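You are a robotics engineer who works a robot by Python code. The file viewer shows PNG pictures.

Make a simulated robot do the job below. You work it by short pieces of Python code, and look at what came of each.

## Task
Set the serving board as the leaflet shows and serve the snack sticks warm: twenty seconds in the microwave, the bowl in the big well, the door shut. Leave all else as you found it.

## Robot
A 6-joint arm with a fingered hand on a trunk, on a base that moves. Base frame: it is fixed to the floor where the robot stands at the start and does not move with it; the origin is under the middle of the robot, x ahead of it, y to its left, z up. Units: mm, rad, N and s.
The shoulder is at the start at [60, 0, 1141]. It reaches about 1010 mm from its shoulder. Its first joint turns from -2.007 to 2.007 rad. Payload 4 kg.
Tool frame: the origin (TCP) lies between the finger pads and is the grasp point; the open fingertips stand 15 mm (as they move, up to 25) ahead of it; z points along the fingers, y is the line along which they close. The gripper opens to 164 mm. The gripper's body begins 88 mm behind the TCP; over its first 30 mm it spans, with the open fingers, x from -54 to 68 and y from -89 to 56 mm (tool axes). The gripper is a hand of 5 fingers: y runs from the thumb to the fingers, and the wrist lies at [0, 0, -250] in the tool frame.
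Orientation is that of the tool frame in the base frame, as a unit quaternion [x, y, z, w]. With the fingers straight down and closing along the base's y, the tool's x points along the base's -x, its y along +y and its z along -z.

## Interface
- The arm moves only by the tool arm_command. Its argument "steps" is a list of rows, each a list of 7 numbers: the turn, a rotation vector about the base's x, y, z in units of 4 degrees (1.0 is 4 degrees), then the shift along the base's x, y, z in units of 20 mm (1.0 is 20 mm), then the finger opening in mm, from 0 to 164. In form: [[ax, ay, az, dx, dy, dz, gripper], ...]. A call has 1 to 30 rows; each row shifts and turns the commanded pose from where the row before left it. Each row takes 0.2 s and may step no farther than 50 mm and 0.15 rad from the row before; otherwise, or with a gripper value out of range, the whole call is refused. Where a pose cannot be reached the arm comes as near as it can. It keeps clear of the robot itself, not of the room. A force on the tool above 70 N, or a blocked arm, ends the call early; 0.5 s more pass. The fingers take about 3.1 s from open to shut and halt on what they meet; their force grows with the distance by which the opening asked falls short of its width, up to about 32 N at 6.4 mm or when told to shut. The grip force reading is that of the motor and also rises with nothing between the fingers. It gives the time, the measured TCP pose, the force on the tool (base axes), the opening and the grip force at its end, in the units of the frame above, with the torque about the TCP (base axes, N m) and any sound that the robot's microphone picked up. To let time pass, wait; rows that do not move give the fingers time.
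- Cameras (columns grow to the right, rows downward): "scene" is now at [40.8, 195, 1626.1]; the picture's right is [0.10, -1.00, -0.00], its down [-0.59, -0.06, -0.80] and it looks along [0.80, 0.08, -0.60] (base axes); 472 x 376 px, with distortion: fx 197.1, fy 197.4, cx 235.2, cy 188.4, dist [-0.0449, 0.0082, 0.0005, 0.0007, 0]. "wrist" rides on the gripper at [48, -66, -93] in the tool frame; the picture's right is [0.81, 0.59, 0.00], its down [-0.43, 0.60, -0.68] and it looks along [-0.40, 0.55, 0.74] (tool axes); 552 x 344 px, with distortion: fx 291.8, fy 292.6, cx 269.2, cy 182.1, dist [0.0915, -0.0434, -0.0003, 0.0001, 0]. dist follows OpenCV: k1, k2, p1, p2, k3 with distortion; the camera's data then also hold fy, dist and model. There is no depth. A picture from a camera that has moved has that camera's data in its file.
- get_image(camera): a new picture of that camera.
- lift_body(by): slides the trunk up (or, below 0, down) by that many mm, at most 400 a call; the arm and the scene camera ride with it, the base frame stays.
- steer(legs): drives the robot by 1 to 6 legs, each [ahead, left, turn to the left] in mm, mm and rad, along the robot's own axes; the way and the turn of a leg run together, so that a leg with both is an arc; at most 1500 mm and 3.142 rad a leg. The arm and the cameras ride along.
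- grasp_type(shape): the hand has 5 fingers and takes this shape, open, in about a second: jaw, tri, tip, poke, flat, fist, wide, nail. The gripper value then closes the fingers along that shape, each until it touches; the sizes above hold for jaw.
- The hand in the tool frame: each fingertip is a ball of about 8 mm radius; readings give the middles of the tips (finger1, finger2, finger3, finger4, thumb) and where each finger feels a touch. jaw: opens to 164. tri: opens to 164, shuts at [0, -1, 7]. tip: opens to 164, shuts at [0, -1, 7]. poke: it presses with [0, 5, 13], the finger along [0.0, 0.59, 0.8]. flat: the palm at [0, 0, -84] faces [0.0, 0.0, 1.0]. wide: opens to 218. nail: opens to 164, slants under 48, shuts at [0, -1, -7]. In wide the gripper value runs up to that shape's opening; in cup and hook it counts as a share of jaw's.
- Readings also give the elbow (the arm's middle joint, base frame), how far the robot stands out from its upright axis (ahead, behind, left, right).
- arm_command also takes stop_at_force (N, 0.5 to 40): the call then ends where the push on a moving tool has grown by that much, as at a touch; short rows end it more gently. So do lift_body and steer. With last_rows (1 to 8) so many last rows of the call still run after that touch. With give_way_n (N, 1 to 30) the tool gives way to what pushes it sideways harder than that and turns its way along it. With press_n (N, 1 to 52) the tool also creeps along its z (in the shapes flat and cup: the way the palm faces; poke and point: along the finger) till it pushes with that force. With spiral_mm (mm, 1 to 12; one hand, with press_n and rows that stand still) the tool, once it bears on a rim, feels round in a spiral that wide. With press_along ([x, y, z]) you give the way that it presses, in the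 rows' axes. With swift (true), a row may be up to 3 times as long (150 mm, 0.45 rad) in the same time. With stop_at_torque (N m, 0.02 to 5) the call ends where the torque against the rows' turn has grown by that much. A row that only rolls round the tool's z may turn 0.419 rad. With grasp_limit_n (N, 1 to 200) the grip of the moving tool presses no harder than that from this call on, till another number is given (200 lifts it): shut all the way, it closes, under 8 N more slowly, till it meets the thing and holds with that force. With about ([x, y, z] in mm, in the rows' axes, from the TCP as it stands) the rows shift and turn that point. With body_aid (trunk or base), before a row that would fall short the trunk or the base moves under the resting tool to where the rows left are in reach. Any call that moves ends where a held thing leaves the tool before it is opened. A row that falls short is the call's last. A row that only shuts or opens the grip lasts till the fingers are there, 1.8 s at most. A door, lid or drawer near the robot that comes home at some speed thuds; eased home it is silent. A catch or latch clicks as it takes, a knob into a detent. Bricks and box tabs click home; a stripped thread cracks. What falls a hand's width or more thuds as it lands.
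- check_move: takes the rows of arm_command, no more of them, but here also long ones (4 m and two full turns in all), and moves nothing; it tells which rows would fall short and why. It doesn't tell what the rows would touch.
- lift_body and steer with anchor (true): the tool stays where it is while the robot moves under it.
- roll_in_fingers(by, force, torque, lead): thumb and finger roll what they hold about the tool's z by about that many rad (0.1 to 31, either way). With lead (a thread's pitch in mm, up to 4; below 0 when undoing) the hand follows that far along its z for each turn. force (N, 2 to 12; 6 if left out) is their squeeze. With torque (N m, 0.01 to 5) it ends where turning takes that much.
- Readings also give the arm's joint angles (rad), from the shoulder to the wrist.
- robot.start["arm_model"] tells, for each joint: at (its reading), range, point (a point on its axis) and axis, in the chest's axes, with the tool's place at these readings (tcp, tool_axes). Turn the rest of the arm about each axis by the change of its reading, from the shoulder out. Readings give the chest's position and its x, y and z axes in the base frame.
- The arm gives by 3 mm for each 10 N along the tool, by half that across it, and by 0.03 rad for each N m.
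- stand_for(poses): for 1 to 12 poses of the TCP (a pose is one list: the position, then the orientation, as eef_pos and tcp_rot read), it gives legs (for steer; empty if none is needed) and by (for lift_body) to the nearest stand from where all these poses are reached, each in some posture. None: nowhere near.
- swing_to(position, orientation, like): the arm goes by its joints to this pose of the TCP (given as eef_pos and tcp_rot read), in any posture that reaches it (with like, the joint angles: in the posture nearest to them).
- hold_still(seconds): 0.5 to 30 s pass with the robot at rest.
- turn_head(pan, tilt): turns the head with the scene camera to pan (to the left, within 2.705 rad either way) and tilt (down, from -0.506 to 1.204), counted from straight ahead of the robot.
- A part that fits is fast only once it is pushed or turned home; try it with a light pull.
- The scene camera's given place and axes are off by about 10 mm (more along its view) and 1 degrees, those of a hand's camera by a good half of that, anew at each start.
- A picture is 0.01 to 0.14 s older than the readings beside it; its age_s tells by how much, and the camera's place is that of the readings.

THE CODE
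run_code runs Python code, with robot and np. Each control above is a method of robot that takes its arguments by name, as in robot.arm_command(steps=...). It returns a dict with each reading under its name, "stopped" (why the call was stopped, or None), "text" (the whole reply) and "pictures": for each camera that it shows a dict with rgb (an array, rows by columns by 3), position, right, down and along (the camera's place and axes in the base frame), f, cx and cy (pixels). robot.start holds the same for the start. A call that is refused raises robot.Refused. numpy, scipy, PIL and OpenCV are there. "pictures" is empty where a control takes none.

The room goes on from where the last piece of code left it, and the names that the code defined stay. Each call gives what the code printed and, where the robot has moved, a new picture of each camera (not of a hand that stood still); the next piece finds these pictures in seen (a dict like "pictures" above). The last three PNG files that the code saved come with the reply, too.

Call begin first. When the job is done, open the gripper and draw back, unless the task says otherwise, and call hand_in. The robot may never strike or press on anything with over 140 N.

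Request:
begin()

```text
The code runs in /workdir/runs/start0.
clock: 0.0
eef_pos: [544.5, -249.6, 1188.7]
tcp_rot: [0.0, 1.0, 0.0, -0.001]
wrist_force: [-0.8, -0.6, 0.6]
ft_torque: [-0.04, 0.01, 0.0]
finger_gap: 164.3
grip_force: 0.0
shape: jaw
fingertips: [[84.8, -27.4, 6.5], [53.9, 72.2, 6.5], [-53.4, 73.1, 6.7], [-84.6, -28.3, 7.7], [-0.2, -90.2, 7.9]]
joint angles: [0.475, 0.29, 0.0, 1.447, 0.0, 1.405, -2.046]
elbow: [182.5, -60.7, 1471.0]
trunk travel left (down, up): [-669.0, 321.0]
robot x, y, heading: [0.7, -0.7, 0.002]
stands out: [642.0, 337.0, 308.0, 347.0]
chest position: [1.3, 0.2, 1140.7]
chest axes: [[1.0, 0.0, -0.0012], [0.0, 1.0, 0.0], [0.0012, 0.0, 1.0]]
head pan, tilt: [0.096, 0.639]
at 0 s; pictures: scene, wrist
```

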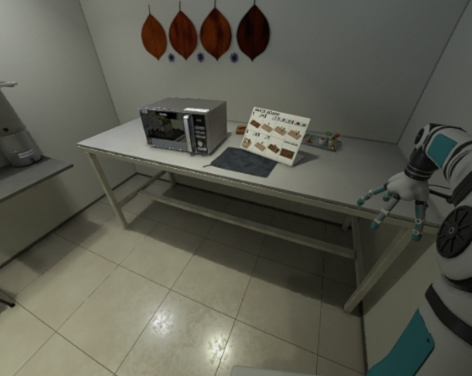

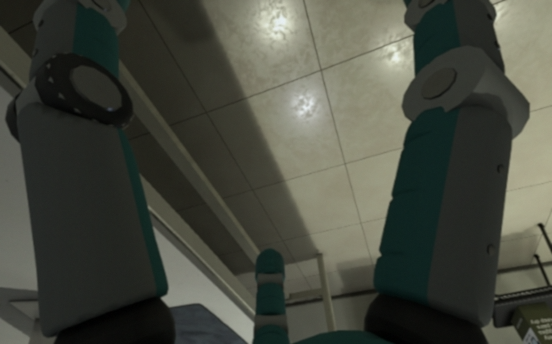

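```python
import numpy as np, cv2
from PIL import Image
print(robot.start.keys())
for k,v in robot.start.items():
    if k not in('pictures','text'): print(k,v)
p=robot.start['pictures']['scene']
print({k:v for k,v in p.items() if k!='rgb'})
def save(p,name,s=3,box=None):
    im=Image.fromarray(p['rgb'] if isinstance(p,dict) else p)
    if box: im=im.crop(box)
    im=im.resize((int(im.width*s),int(im.height*s)),Image.BICUBIC); im.save(name)
save(p,'a.png',5,(120,70,380,210))
```

```text
dict_keys(['stopped', 'text', 'clock', 'eef_pos', 'tcp_rot', 'wrist_force', 'ft_torque', 'finger_gap', 'grip_force', 'shape', 'fingertips', 'joint angles', 'elbow', 'trunk travel left (down, up)', 'robot x, y, heading', 'stands out', 'chest position', 'chest axes', 'head pan, tilt', 'pictures', 'arm_model'])
stopped None
clock 0.0
eef_pos [544.5, -249.6, 1188.7]
tcp_rot [0.0, 1.0, 0.0, -0.001]
wrist_force [-0.8, -0.6, 0.6]
ft_torque [-0.04, 0.01, 0.0]
finger_gap 164.3
grip_force 0.0
shape jaw
fingertips [[84.8, -27.4, 6.5], [53.9, 72.2, 6.5], [-53.4, 73.1, 6.7], [-84.6, -28.3, 7.7], [-0.2, -90.2, 7.9]]
joint angles [0.475, 0.29, 0.0, 1.447, 0.0, 1.405, -2.046]
elbow [182.5, -60.7, 1471.0]
trunk travel left (down, up) [-669.0, 321.0]
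robot x, y, heading [0.7, -0.7, 0.002]
stands out [642.0, 337.0, 308.0, 347.0]
chest position [1.3, 0.2, 1140.7]
chest axes [[1.0, 0.0, -0.0012], [0.0, 1.0, 0.0], [0.0012, 0.0, 1.0]]
head pan, tilt [0.096, 0.639]
arm_model {'at': [0.47508, 0.29042, 0.0, 1.44601, 0.0, 1.40482, -2.04587], 'range': [[-1.95477, 1.95477], [-0.31416, 2.70526], [0.0, 0.0], [0.03491, 2.56563], [-2.86234, 2.86234], [-1.41372, 1.41372], [-3.00197, 3.00197]], 'point': [[58.7, -0.1, -99.6], [58.6, -0.1, 0.4], [85.4, -13.9, 101.8], [181.2, -63.4, 327.4], [300.4, -124.7, 344.6], [541.5, -248.7, 299.6], [541.6, -248.7, 229.6]], 'axis': [[0.0012, 0.0, -1.0], [0.4574, 0.8893, 0.0006], [0.0, 0.0, 0.0], [0.4574, 0.8893, 0.0006], [0.8773, -0.4511, -0.1639], [0.4574, 0.8892, 0.0007], [0.0015, 0.0, -1.0]], 'slides': [False, False, False, False, False, False, False], 'tcp': [541.9, -248.7, 49.5], 'tool_axes': [[-1.0, 0.0, -0.0015], [0.0, 1.0, 0.0], [0.0015, 0.0, -1.0]]}
{'position': array([  40.8,  195. , 1626.1]), 'right': array([ 9.530e-02, -9.954e-01, -1.000e-04]), 'down': array([-0.5945, -0.0569, -0.8021]), 'along': array([ 0.7985,  0.0765, -0.5972]), 'f': 197.1, 'cx': 235.2, 'cy': 188.4, 'fy': 197.4, 'dist': array([-0.0449,  0.0082,  0.0005,  0.0007,  0.    ]), 'model': 'radial', 'age_s': 0.098}
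at 0 s; pictures: a.png
```

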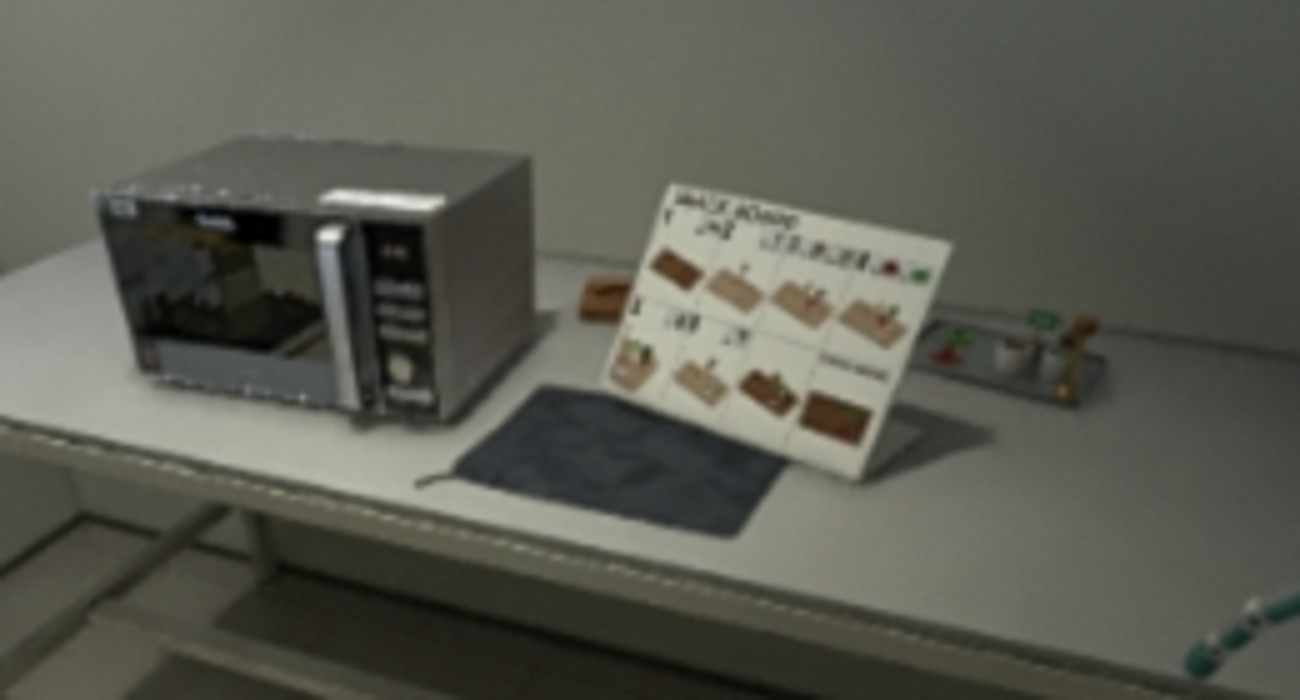

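```python
from scipy.spatial.transform import Rotation as Rot
def ray(p,u,v):
    K=np.array([[p['f'],0,p['cx']],[0,p.get('fy',p['f']),p['cy']],[0,0,1]])
    x,y=cv2.undistortPoints(np.array([[[u,v]]],float),K,np.array(p['dist'],float))[0,0]
    d=np.array(p['right'])*x+np.array(p['down'])*y+np.array(p['along'])
    return np.array(p['position'],float),d/np.linalg.norm(d)
def onz(p,u,v,z):
    o,d=ray(p,u,v); return o+d*(z-o[2])/d[2]
def proj(p,P):
    P=np.atleast_2d(np.array(P,float))-p['position']
    c=np.stack([P@p['right'],P@p['down'],P@p['along']],1)
    K=np.array([[p['f'],0,p['cx']],[0,p.get('fy',p['f']),p['cy']],[0,0,1]])
    return cv2.projectPoints(c,np.zeros(3),np.zeros(3),K,np.array(p['dist'],float))[0][:,0]
def tri(obs):
    A=np.zeros((3,3));b=np.zeros(3);rs=[]
    for p,u,v in obs:
        o,d=ray(p,u,v);M=np.eye(3)-np.outer(d,d);A+=M;b+=M@o;rs.append((o,M))
    X=np.linalg.solve(A,b)
    return X,[round(float(np.linalg.norm(M@(X-o))),1) for o,M in rs]
def snap(c):
    r=robot.get_image(camera=c); return r['pictures'][c]
P0=robot.start['pictures']['scene']
ims=[];look={}
for pan,t in[(1.3,0.6),(2.5,0.6),(-1.1,0.6),(-2.4,0.6)]:
    r=robot.turn_head(pan=pan,tilt=t); look[pan]=snap('scene'); ims.append(look[pan]['rgb'])
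Image.fromarray(np.vstack([np.hstack(ims[:2]),np.hstack(ims[2:])])).resize((1416,1128),Image.BICUBIC).save('a.png')
r=robot.turn_head(pan=0,tilt=0.6)
print(r['text'])
for uv in[(347,311),(126,227)]: print(onz(P0,*uv,0))
```

```text
clock: 11.5
eef_pos: [544.7, -249.6, 1188.9]
tcp_rot: [0.0, 1.0, 0.0, -0.001]
wrist_force: [-0.4, 0.0, 0.0]
ft_torque: [0.0, -0.01, 0.02]
finger_gap: 164.3
grip_force: 0.0
shape: jaw
fingertips: [[84.8, -27.4, 6.5], [53.9, 72.2, 6.5], [-53.4, 73.1, 6.7], [-84.6, -28.3, 7.7], [-0.2, -90.2, 7.9]]
joint angles: [0.475, 0.291, 0.0, 1.443, 0.0, 1.407, -2.046]
elbow: [182.1, -63.0, 1465.3]
trunk travel left (down, up): [-669.0, 321.0]
robot x, y, heading: [0.7, -0.7, 0.002]
stands out: [642.0, 338.0, 308.0, 348.0]
chest position: [1.3, 0.1, 1140.7]
chest axes: [[1.0, 0.0, -0.0012], [0.0, 1.0, 0.0], [0.0012, 0.0, 1.0]]
head pan, tilt: [0.0, 0.6]
[ 736.55088244 -596.44979377    0.        ]
[1.38856706e+03 1.54017120e+03 2.27373675e-13]
at 11 s; pictures: scene, wrist, a.png
```

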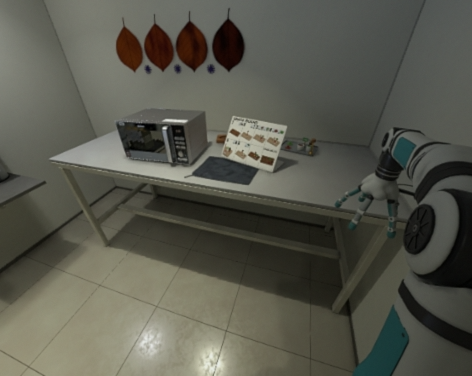

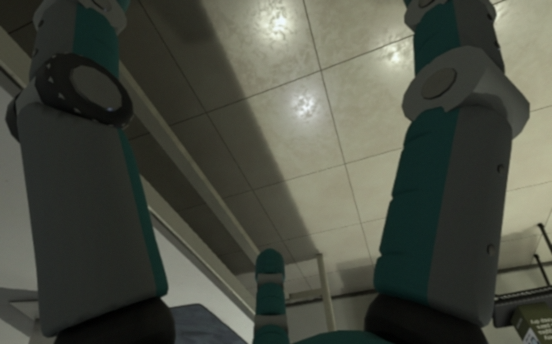

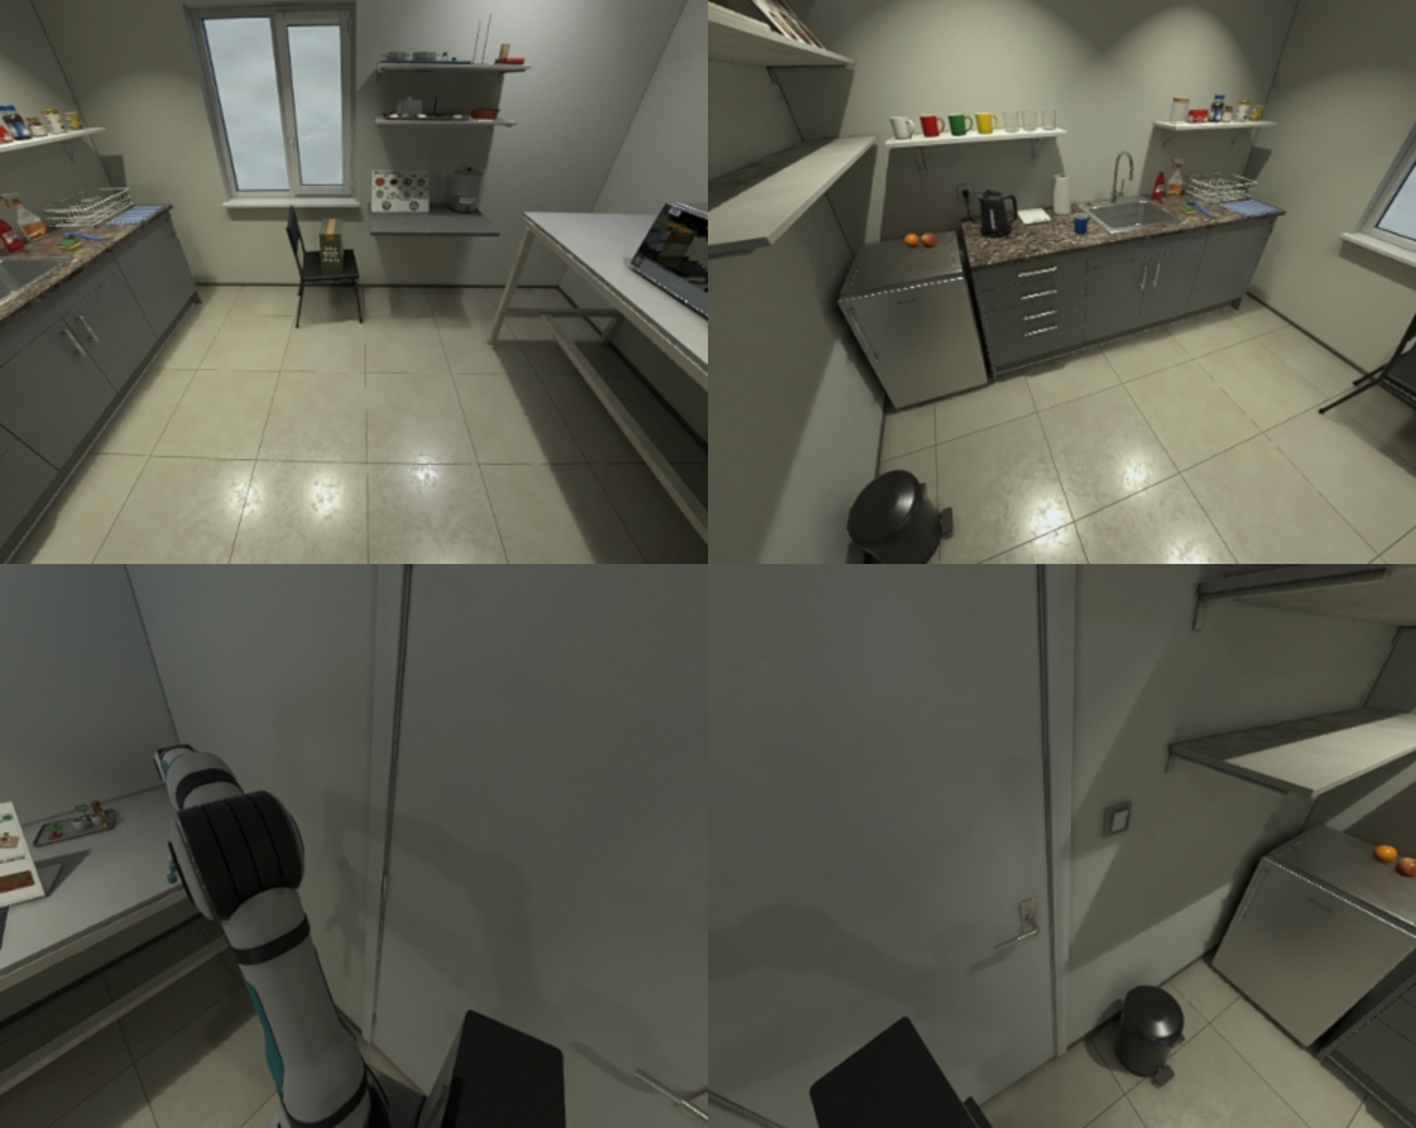

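```python
P1=seen['scene']
for z in (750,800,850,900,950):
    print(z,[onz(P0,*uv,z).round()[:2] for uv in[(76,144),(204,167),(268,178),(292,166),(335,151),(240,135),(147,145),(208,155),(350,205)]])
print(tri([(P0,76,144),(look[1.3],525/1.5,213/1.5)]))
save(P1,'a.png',3)
```

```text
750 [array([1869., 2156.]), array([1497.,  608.]), array([1376.,   59.]), array([1589., -160.]), array([1941., -640.]), array([2263.,  351.]), array([1899., 1325.]), array([1724.,  620.]), array([1099., -484.])]
800 [array([1765., 2044.]), array([1414.,  585.]), array([1300.,   66.]), array([1501., -140.]), array([1833., -593.]), array([2136.,  342.]), array([1793., 1261.]), array([1628.,  596.]), array([1039., -446.])]
850 [array([1661., 1932.]), array([1331.,  561.]), array([1224.,   74.]), array([1412., -119.]), array([1724., -545.]), array([2009.,  333.]), array([1687., 1196.]), array([1532.,  572.]), array([ 979., -407.])]
900 [array([1556., 1820.]), array([1248.,  538.]), array([1147.,   82.]), array([1324.,  -99.]), array([1616., -497.]), array([1882.,  325.]), array([1581., 1132.]), array([1436.,  548.]), array([ 918., -368.])]
950 [array([1452., 1709.]), array([1165.,  514.]), array([1071.,   90.]), array([1236.,  -79.]), array([1507., -450.]), array([1755.,  316.]), array([1474., 1067.]), array([1340.,  523.]), array([ 858., -329.])]
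(array([1125.8345393 , 1358.81842571, 1110.01218172]), [3.6, 3.6])
at 11 s; pictures: a.png
```

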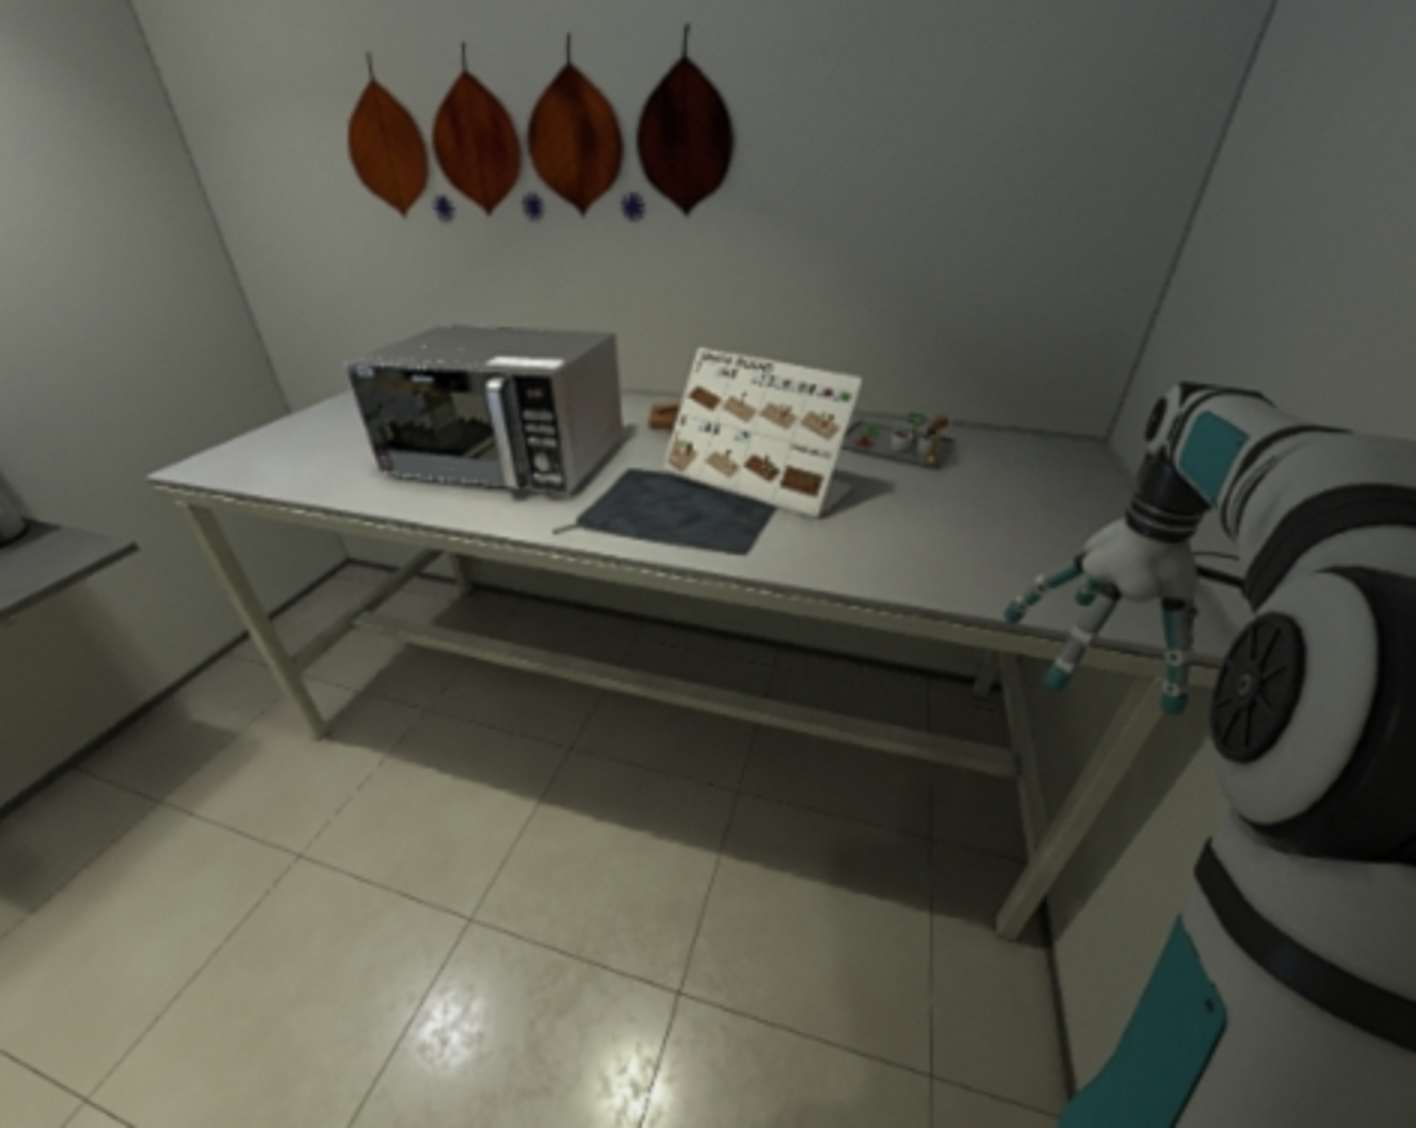

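```python
def brief(r):
    print({k:r.get(k) for k in['stopped','clock','eef_pos','tcp_rot','wrist_force','ft_torque','finger_gap','grip_force','robot x, y, heading','chest position','joint angles','stands out']})
    for l in r['text'].split('\n'):
        if any(w in l.lower() for w in('sound','touch','heard','short','click','thud','micro','feel')): print('>>',l)
r=robot.lift_body(by=180)
r=robot.steer(legs=[[100,400,0],[0,0,-0.296],[380,130,0]])
brief(r)
r=robot.turn_head(pan=0,tilt=0.7)
```

```text
{'stopped': None, 'clock': 20.3, 'eef_pos': [943.3, 19.9, 1370.3], 'tcp_rot': [0.147, 0.989, 0.0, 0.0], 'wrist_force': [-0.3, -0.2, 0.0], 'ft_torque': [-0.02, -0.02, 0.02], 'finger_gap': 164.3, 'grip_force': 0.1, 'robot x, y, heading': [494.5, 417.6, -0.296], 'chest position': [497.7, 415.8, 1318.6], 'joint angles': [0.476, 0.288, 0.0, 1.443, 0.0, 1.412, -2.047], 'stands out': [640.0, 317.0, 314.0, 348.0]}
at 21 s; pictures: scene, wrist
```

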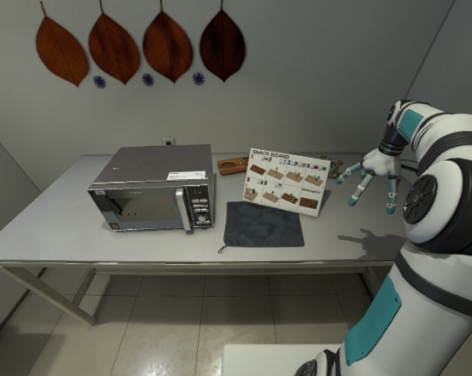

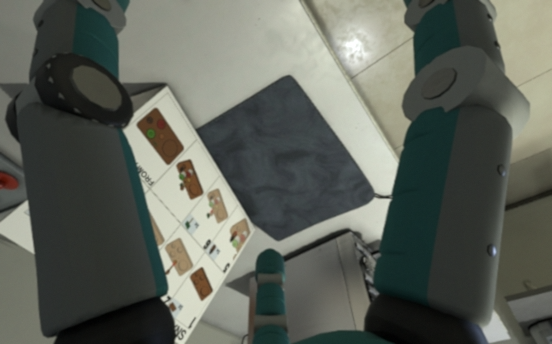

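```python
P2=seen['scene'];W2=seen['wrist']
TH=-0.296
RT=Rot.from_euler('z',TH).as_matrix()
def T(P): return np.array(P,float)@RT   # base->table
def B(P): return RT@np.array(P,float)
np.set_printoptions(suppress=True,precision=1,linewidth=160)
def grid(p,name,s,box,step=10):
    im=Image.fromarray(p['rgb']).crop(box)
    a=np.array(im.resize((int(im.width*s),int(im.height*s)),Image.BICUBIC))
    for u in range((box[0]//step+1)*step,box[2],step):
        x=int((u-box[0]+0.5)*s); cv2.line(a,(x,0),(x,8),(255,255,0),1); cv2.putText(a,str(u),(x-12,20),0,0.35,(255,255,0),1)
    for v in range((box[1]//step+1)*step,box[3],step):
        y=int((v-box[1]+0.5)*s); cv2.line(a,(0,y),(8,y),(255,255,0),1); cv2.putText(a,str(v),(10,y+4),0,0.35,(255,255,0),1)
    Image.fromarray(a).save(name)
grid(P2,'a.png',5,(80,130,360,270))
save(W2,'b.png',2.5)
```

```text
at 21 s; pictures: a.png, b.png
```

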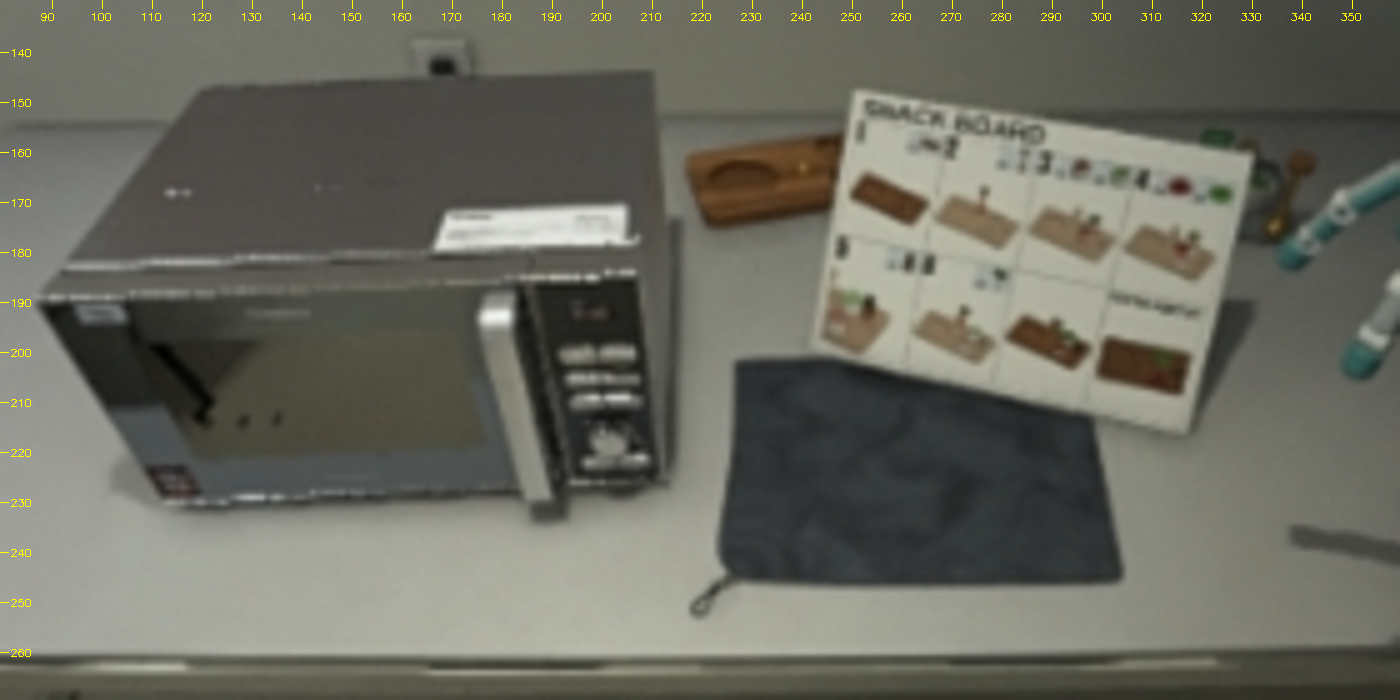

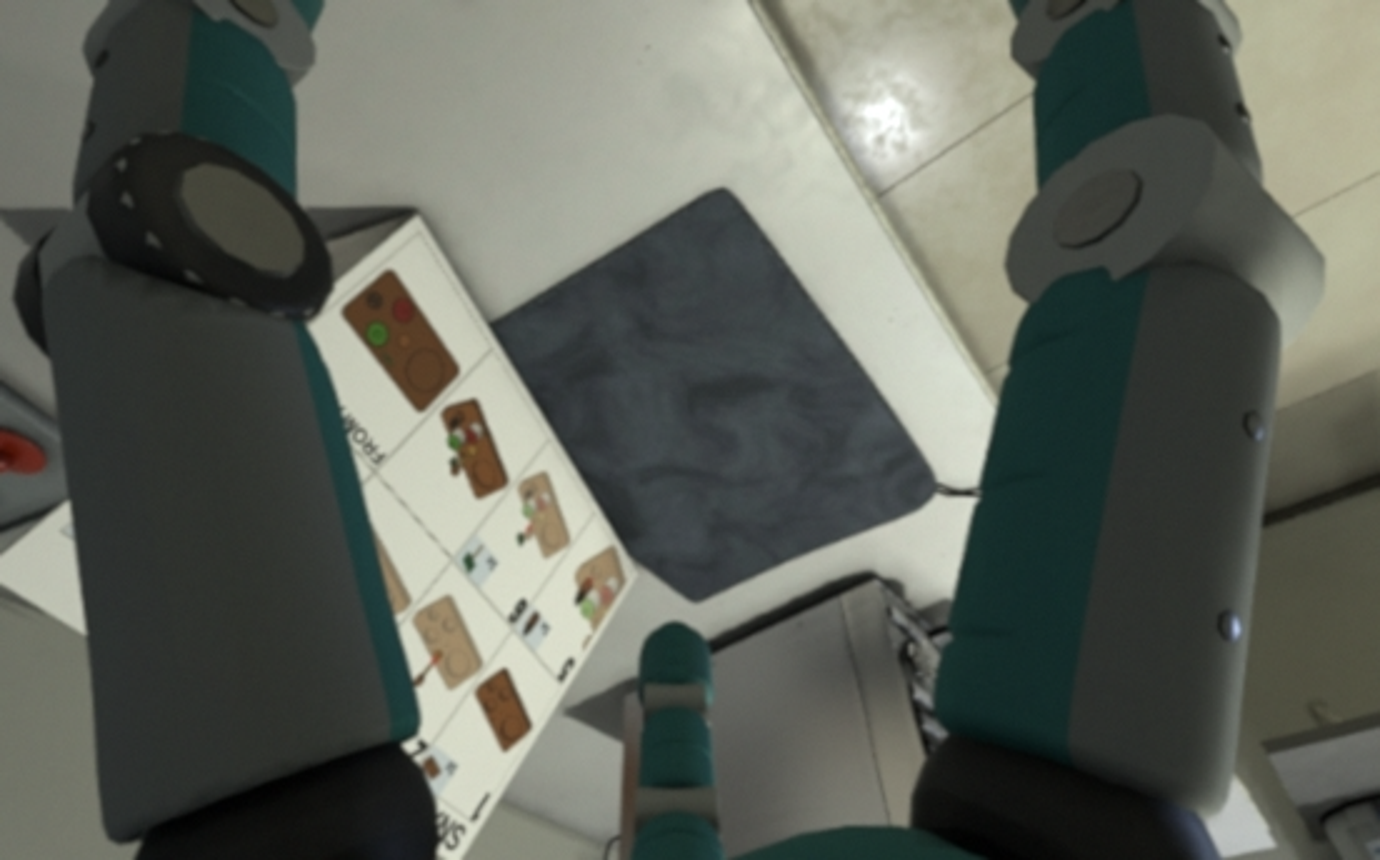

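```python
def tt(name,obs):
    X,e=tri(obs);print(name,T(X),e);return T(X)
tt('mat FR',[(P2,304,245),(W2,290.5,73.7),(P1,248,184)])
tt('leaf BR',[(P2,317.5,216),(W2,166.5,84.5),(P1,273,171)])
tt('leaf BL',[(P2,242,199),(W2,255.5,227.5),(P1,220.5,155.5)])
tt('leaf TL',[(P2,250.5,147.5),(P1,232.3,115.7)])
tt('leaf TR',[(P2,330,160.5),(P1,286.7,125.3),(W2,-1,231)])
tt('mw TFR',[(P2,208,183),(P1,184.7,124.3)])
tt('mw TBR',[(P2,210,143.5),(P1,204.7,111)])
tt('mw TFL',[(P2,88,189),(P1,115,120.5)])
tt('mw BFL',[(P2,112,230),(P1,126,157)])
tt('board FL',[(P2,221,175),(P1,216.5,143)])
print(T(P2['position']),T([494.5,417.6,0]),T(r['eef_pos']))
```

```text
mat FR [933.2 401.7 996.2] [5.2, 4.0, 2.8]
leaf BR [1096.7  288.6 1016. ] [4.1, 9.9, 10.7]
leaf BL [1227.9  683.4 1003.9] [7.7, 12.4, 6.5]
leaf TL [1392.8  641.  1257.6] [1.8, 1.8]
leaf TR [1222.3  254.  1271.7] [5.9, 15.0, 15.5]
mw TFR [1054.8  842.6 1272.7] [4.2, 4.2]
mw TBR [1418.8  871.7 1269.9] [2.6, 2.6]
mw TFL [1011.4 1345.5 1274.8] [4.3, 4.3]
mw BFL [1004.3 1346.4 1010.3] [4.7, 4.7]
board FL [1506.3  825.8  983.4] [3.7, 3.7]
[ 391.6  728.  1797.6] [351.2 543.7   0. ] [ 899.5  294.8 1368.7]
at 21 s; pictures: none, as the robot has not moved
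```

```python
from scipy.optimize import least_squares
AM=robot.start['arm_model']
q0=np.array(AM['at']);PT=np.array(AM['point']);AX=np.array(AM['axis']);RNG=np.array(AM['range'])
S={'r':r}
def upd(r):
    S['r']=r; return r
def fk(q,chest=None):
    if chest is None: chest=(np.array(S['r']['chest position']),np.array(S['r']['chest axes']).T)
    R=np.eye(3);t=np.zeros(3);pts=[]
    for i in range(7):
        pts.append(R@PT[i]+t)
        if i==2: continue
        Ri=Rot.from_rotvec(AX[i]/np.linalg.norm(AX[i])*(q[i]-q0[i])).as_matrix()
        t=t+R@(PT[i]-Ri@PT[i]);R=R@Ri
    p=R@np.array(AM['tcp'])+t;Rt=R@np.array(AM['tool_axes']).T
    c,Rc=chest
    return T(c+Rc@p),RT.T@Rc@Rt,[T(c+Rc@x) for x in pts]
IDX=[0,1,3,4,5,6]
def ik(p,R,qs=None,chest=None):
    if qs is None: qs=S['r']['joint angles']
    qs=np.array(qs,float)
    def f(x):
        q=np.zeros(7);q[IDX]=x;pp,RR,_=fk(q,chest)
        return np.r_[pp-p,300*Rot.from_matrix(RR@R.T).as_rotvec()]
    lo=RNG[IDX,0];hi=RNG[IDX,1]
    s=least_squares(f,np.clip(qs[IDX],lo+1e-3,hi-1e-3),bounds=(lo,hi))
    q=np.zeros(7);q[IDX]=s.x
    return q,float(np.linalg.norm(s.fun))
def cur():
    r=S['r'];return T(r['eef_pos']),RT.T@Rot.from_quat(r['tcp_rot']).as_matrix()
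def st(r=None):
    r=r or S['r'];p=T(r['eef_pos']);R=RT.T@Rot.from_quat(r['tcp_rot']).as_matrix()
    print(f"t={r['clock']} stop={r['stopped']} p={p} z={np.round(R[:,2],3).tolist()} y={np.round(R[:,1],3).tolist()} F={T(r['wrist_force'])} M={np.round(T(r['ft_torque']),2).tolist()} gap={r['finger_gap']} gf={r['grip_force']} q={r['joint angles']}")
    known=('clock','eef_pos','tcp_rot','wrist_force','ft_torque','finger_gap','grip_force','shape','fingertips','joint angles','elbow','trunk travel','robot x','stands out','chest','head pan')
    for l in r['text'].split('\n'):
        if l.strip() and not l.startswith(known): print('   >>',l)
G={'g':164}
def rows_to(p,R,g=None,v=40,w=0.12,frm=None,n=None):
    p0,R0=frm if frm is not None else cur()
    if g is None:g=G['g']
    dp=B(np.array(p,float)-p0);dr=RT@Rot.from_matrix(R@R0.T).as_rotvec()
    if n is None: n=max(1,int(np.ceil(max(np.linalg.norm(dp)/v,np.linalg.norm(dr)/w))))
    return [list(map(float,np.r_[dr/n/np.radians(4),dp/n/20,g]))]*n
def go(p=None,R=None,g=None,v=40,w=0.12,show=True,**kw):
    p0,R0=cur()
    if p is None:p=p0
    if R is None:R=R0
    if g is not None:G['g']=g
    rows=rows_to(p,R,G['g'],v,w)
    for i in range(0,len(rows),30):
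        r=upd(robot.arm_command(steps=rows[i:i+30],**kw))
        if r['stopped']:break
    if show: st(r)
    return r
def chk(p,R,frm=None):
    rows=rows_to(p,R,v=50,w=0.15,frm=frm)
    print(robot.check_move(steps=rows[:30])['text'])
CP=np.array([48,-66,-93.]);
cr=np.array([0.81,0.59,0]);ca=np.array([-0.40,0.55,0.74])
_R=Rot.from_quat(r['tcp_rot']).as_matrix()
CR=_R.T@np.array([W2['right'],W2['down'],W2['along']]).T; CP=_R.T@(W2['position']-np.array(r['eef_pos']))
print(np.round(CR,3).tolist(),CP)
def campose(c,tgt,roll=0,up=(0,0,1)):
    c=np.array(c,float);a=np.array(tgt,float)-c;a/=np.linalg.norm(a)
    rt=np.cross(a,up);rt/=np.linalg.norm(rt);dn=np.cross(a,rt)
    Rc=np.array([rt,dn,a]).T@Rot.from_euler('z',roll).as_matrix()
    R=Rot.from_matrix(Rc@CR.T).as_matrix()
    return c-R@CP,R
upd(robot.hold_still(seconds=0.5));st()
print(fk(S['r']['joint angles'])[0])
LC=np.array([1235,467,1135.]);LN=np.array([-0.82,0.27,0.5])
for roll in np.radians([0,90,180,270]):
    p,R=campose(LC+300*LN,LC,roll)
    q,e=ik(p,R);print(p,np.round(R[:,2],2).tolist(),np.round(q,2).tolist(),round(e,1),p-250*R[:,2])
```

```text
[[0.809, -0.434, -0.396], [0.588, 0.596, 0.547], [-0.001, -0.675, 0.738]] [ 47.4 -65.3 -91.7]
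t=21.9 stop=None p=[ 899.5  294.9 1368.7] z=[0.0, 0.0, -1.0] y=[-0.001, 1.0, 0.0] F=[-1.6 -0.8 -0.9] M=[0.03, 0.01, 0.02] gap=164.3 gf=0.1 q=[0.475, 0.29, 0.0, 1.44, 0.0, 1.412, -2.046]
   >> mean force: [0.55, 0.31, 0.1]
[ 896.6  295.2 1369.7]
[1090.5  514.6 1225.9] [0.93, -0.3, 0.21] [-0.1, 0.75, 0.0, 2.02, -2.72, 1.41, -0.78] 13.1 [ 858.5  590.7 1172.2]
[1088.6  512.6 1223.9] [0.4, -0.84, -0.37] [-0.3, 0.76, 0.0, 1.52, -1.36, 1.23, -0.36] 0.0 [ 989.7  722.9 1316. ]
[1088.2  515.3 1221.7] [0.28, -0.09, -0.95] [0.01, 0.56, 0.0, 1.44, -0.12, 0.85, -0.25] 0.0 [1017.1  539.  1460.2]
[1090.1  517.3 1223.8] [0.82, 0.44, -0.37] [0.28, 0.51, 0.0, 1.95, 1.98, 0.79, -1.16] 0.0 [ 885.9  406.8 1316.4]
at 22 s; pictures: scene, wrist
```

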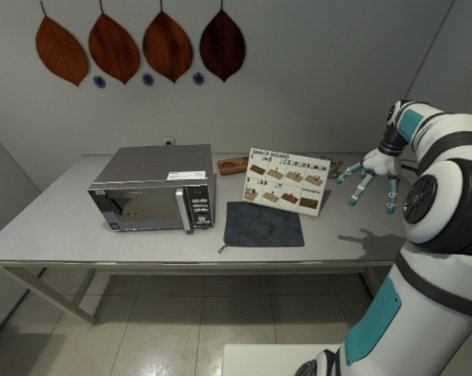

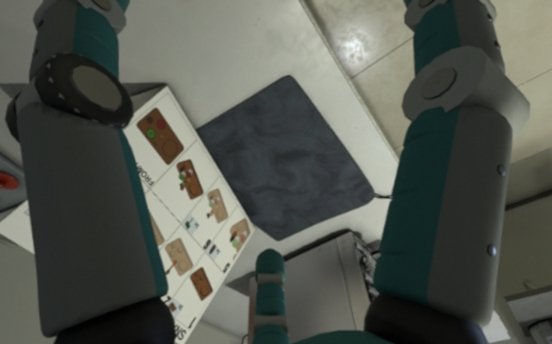

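```python
p,R=campose(LC+330*LN,LC,np.pi)
go(p,R)
W=snap('wrist');save(W['rgb'][::-1,::-1],'a.png',2.5)
```

```text
t=25.3 stop=None p=[1059.6  523.  1238.1] z=[0.286, -0.098, -0.953] y=[0.916, 0.32, 0.242] F=[ 0.9 -0.   0.1] M=[-0.02, 0.01, 0.03] gap=164.3 gf=0.0 q=[-0.005, 0.461, 0.0, 1.557, -0.133, 0.838, -0.229]
   >> joints allow a turn about the tool's z of: [3.142, -2.793]
at 25 s; pictures: scene, wrist, a.png
```

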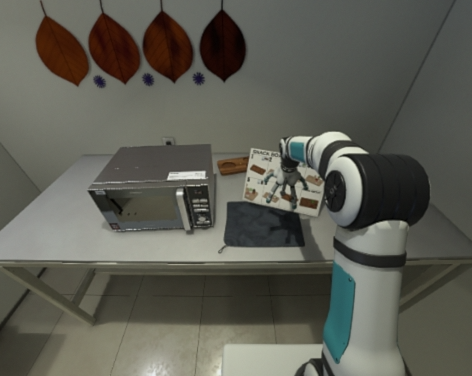

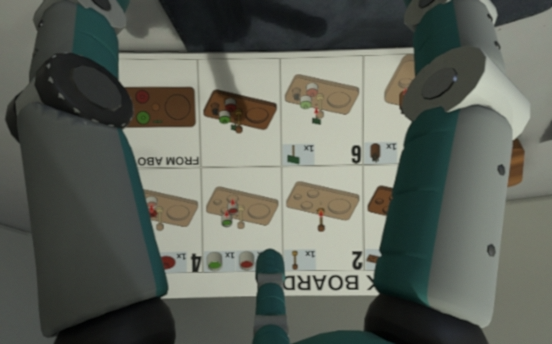

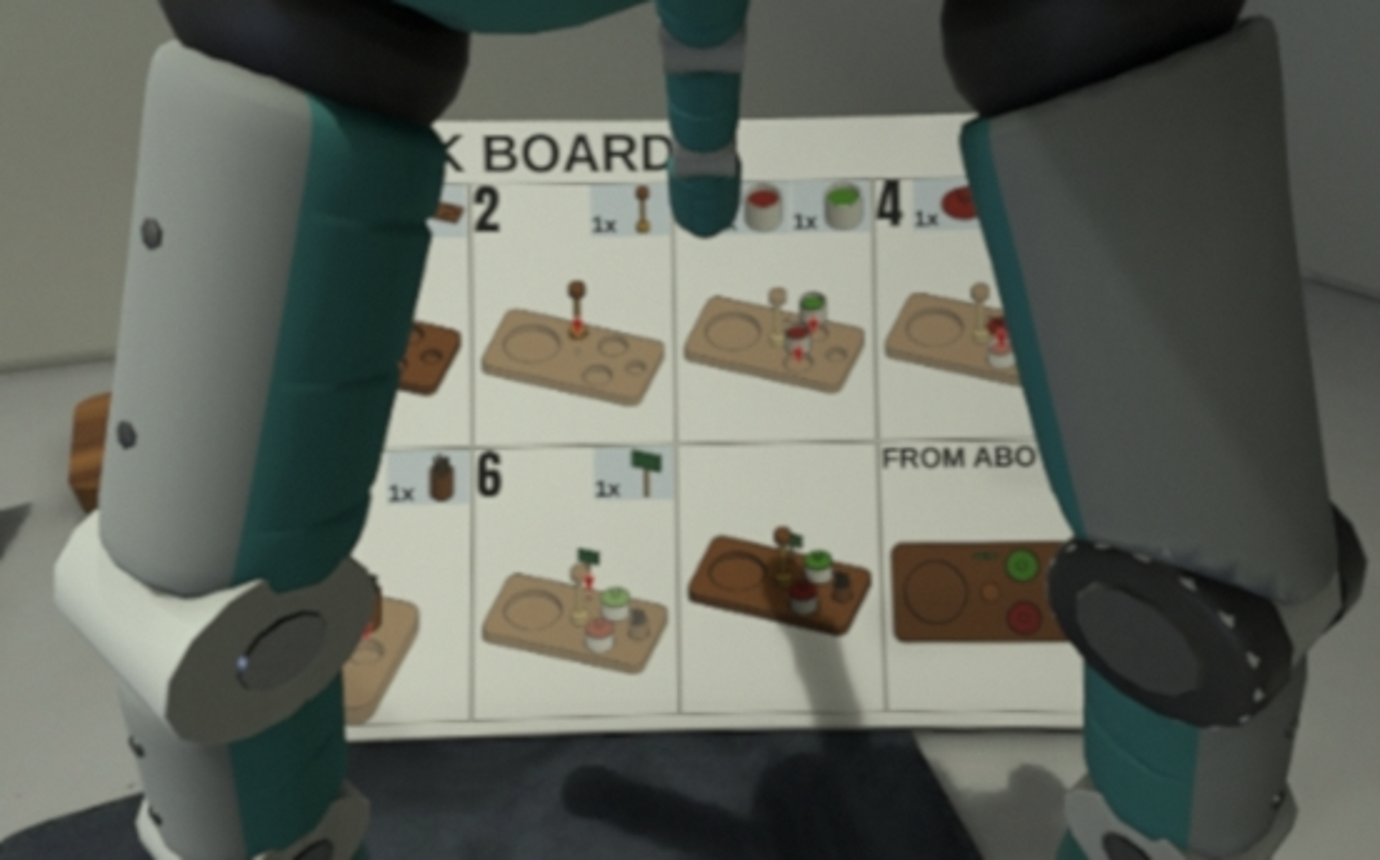

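```python
LX=np.array([0.315,0.949,0]);LU=np.cross(LX,LN);LU*=np.sign(LU[2])
LV={}
for nm,(dx,du) in {'TL':(105,40),'BL':(105,-60),'BR':(-100,-60),'TR':(-100,40)}.items():
    t=LC+dx*LX+du*LU
    p,R=campose(t+250*LN,t,np.pi)
    go(p,R,show=False);LV[nm]=snap('wrist')
st()
def cr_(nm): return LV[nm]['rgb'][::-1,::-1][40:300,130:440]
Image.fromarray(np.hstack([cr_('TL'),cr_('TR')])).resize((1860,780),Image.BICUBIC).save('a.png')
Image.fromarray(np.hstack([cr_('BL'),cr_('BR')])).resize((1860,780),Image.BICUBIC).save('b.png')
```

```text
t=30.9 stop=None p=[1114.9  401.7 1229.2] z=[0.283, -0.094, -0.954] y=[0.92, 0.307, 0.243] F=[ 0.4 -0.5 -0.1] M=[0.0, 0.0, 0.0] gap=164.3 gf=0.1 q=[0.187, 0.658, 0.0, 1.269, -0.051, 0.916, -0.461]
   >> joints allow a turn about the tool's z of: [3.491, -2.443]
at 31 s; pictures: scene, wrist, a.png, b.png
```

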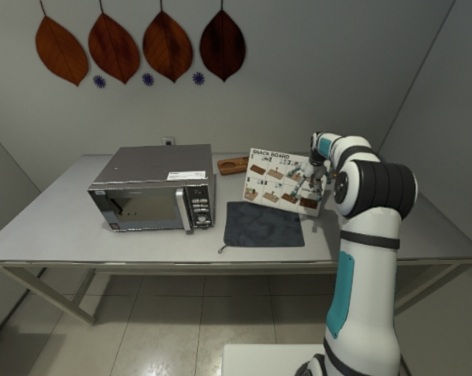

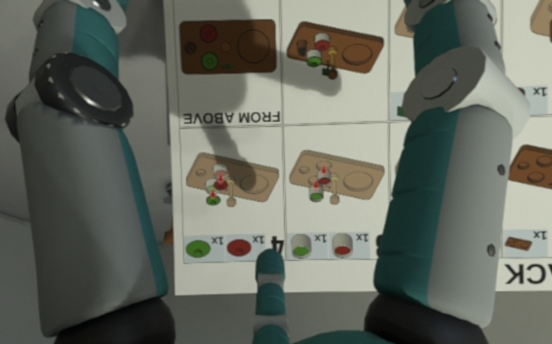

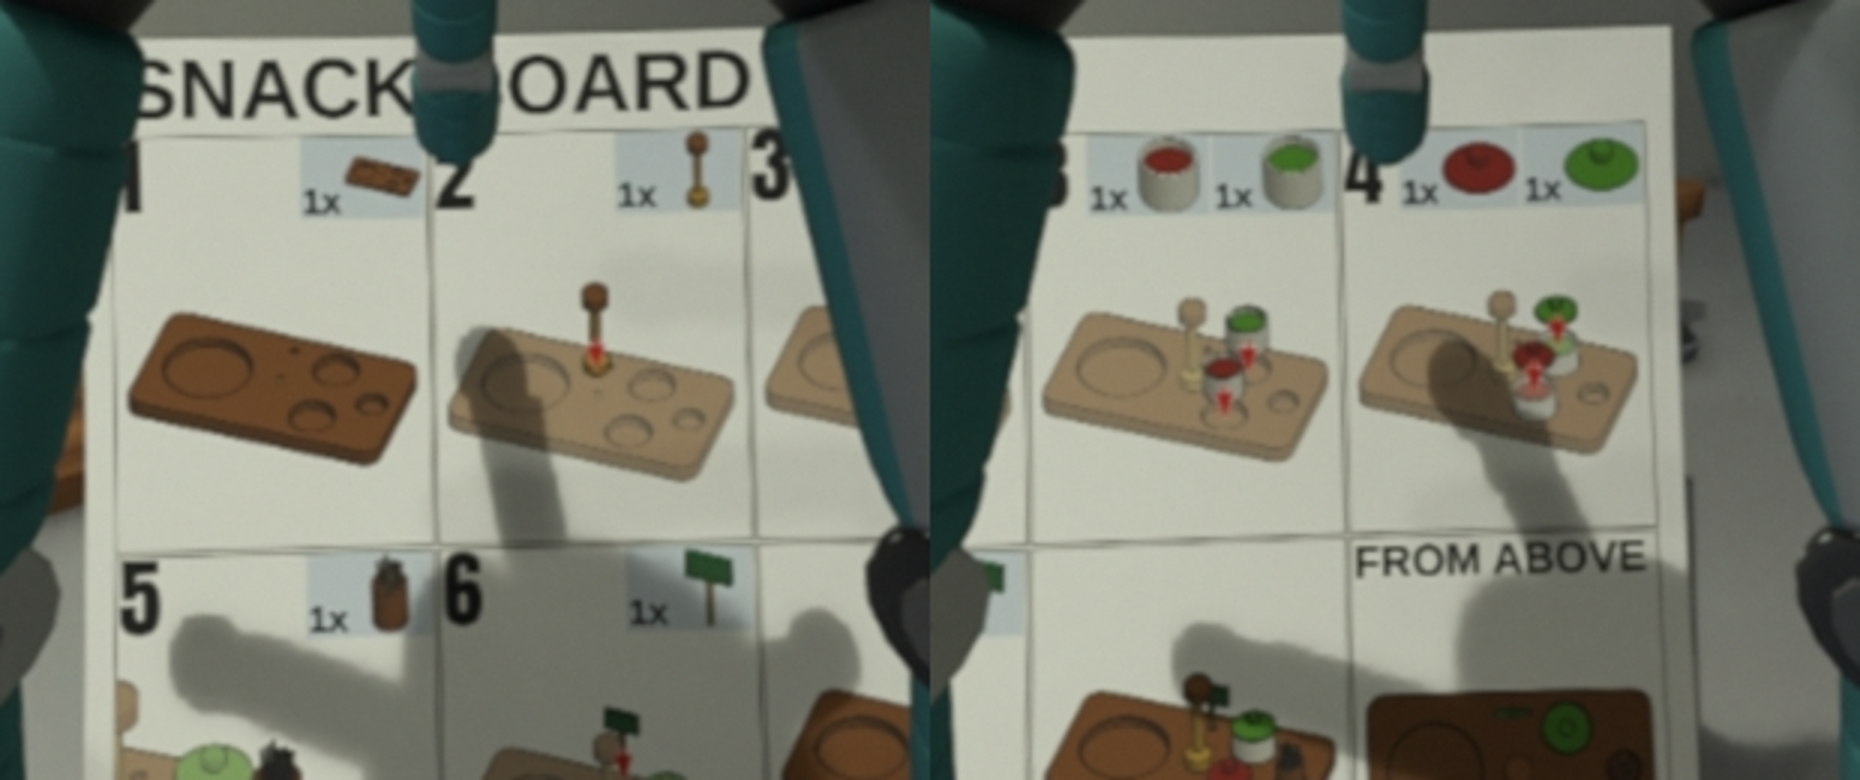

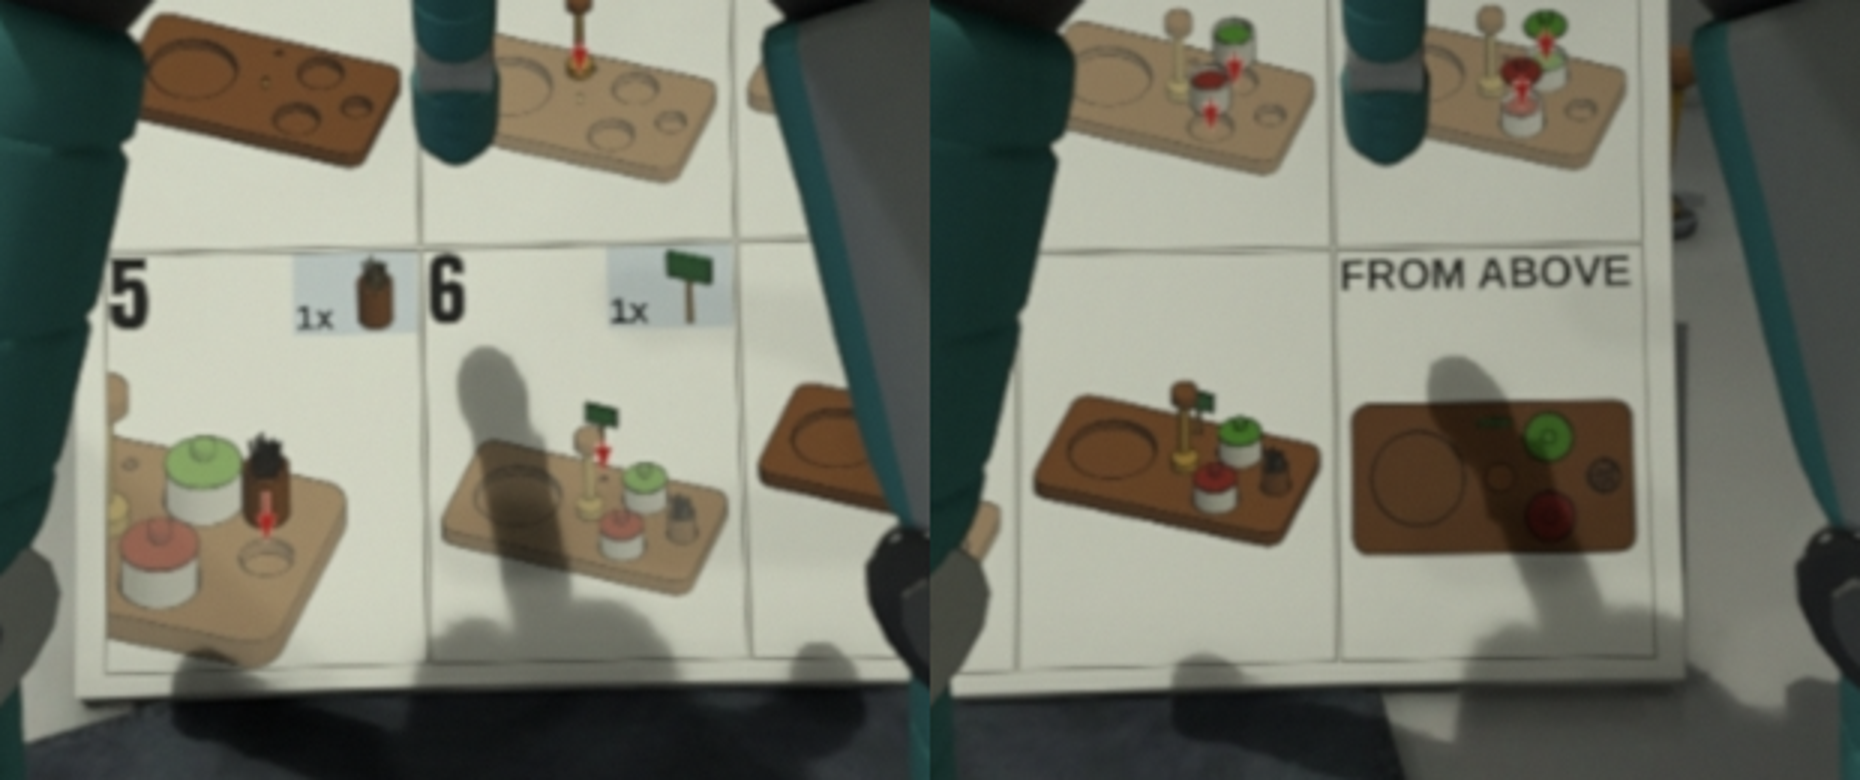

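```python
def Rdown(yaw):
    # fingers down, tool y at heading yaw (table frame)
    y=np.array([np.cos(yaw),np.sin(yaw),0]);z=np.array([0,0,-1.]);return np.array([np.cross(y,z),y,z]).T
go([1000,350,1330],Rdown(0.3))
r=upd(robot.lift_body(by=140));st()
print(r['trunk travel left (down, up)'])
robot.turn_head(pan=0,tilt=1.2);A=snap('scene');save(A,'a.png',2.5)
robot.turn_head(pan=0,tilt=0.7);P3=snap('scene');grid(P3,'b.png',5,(100,130,380,280))
```

```text
t=32.4 stop=None p=[ 996.4  351.  1327.1] z=[0.001, -0.007, -1.0] y=[0.954, 0.3, -0.001] F=[-0.1 -0.2  0. ] M=[0.01, 0.01, 0.0] gap=164.3 gf=0.1 q=[0.318, 0.513, 0.0, 1.222, -0.003, 1.403, -0.618]
   >> joints allow a turn about the tool's z of: [3.491, -2.269]
t=34.6 stop=None p=[ 998.3  352.3 1466.2] z=[-0.002, -0.008, -1.0] y=[0.954, 0.3, -0.004] F=[-0.6  0.   0.5] M=[-0.05, -0.06, 0.0] gap=164.3 gf=0.1 q=[0.316, 0.513, 0.0, 1.222, -0.005, 1.405, -0.618]
[-986.0, 4.0]
at 37 s; pictures: scene, wrist, a.png, b.png
```

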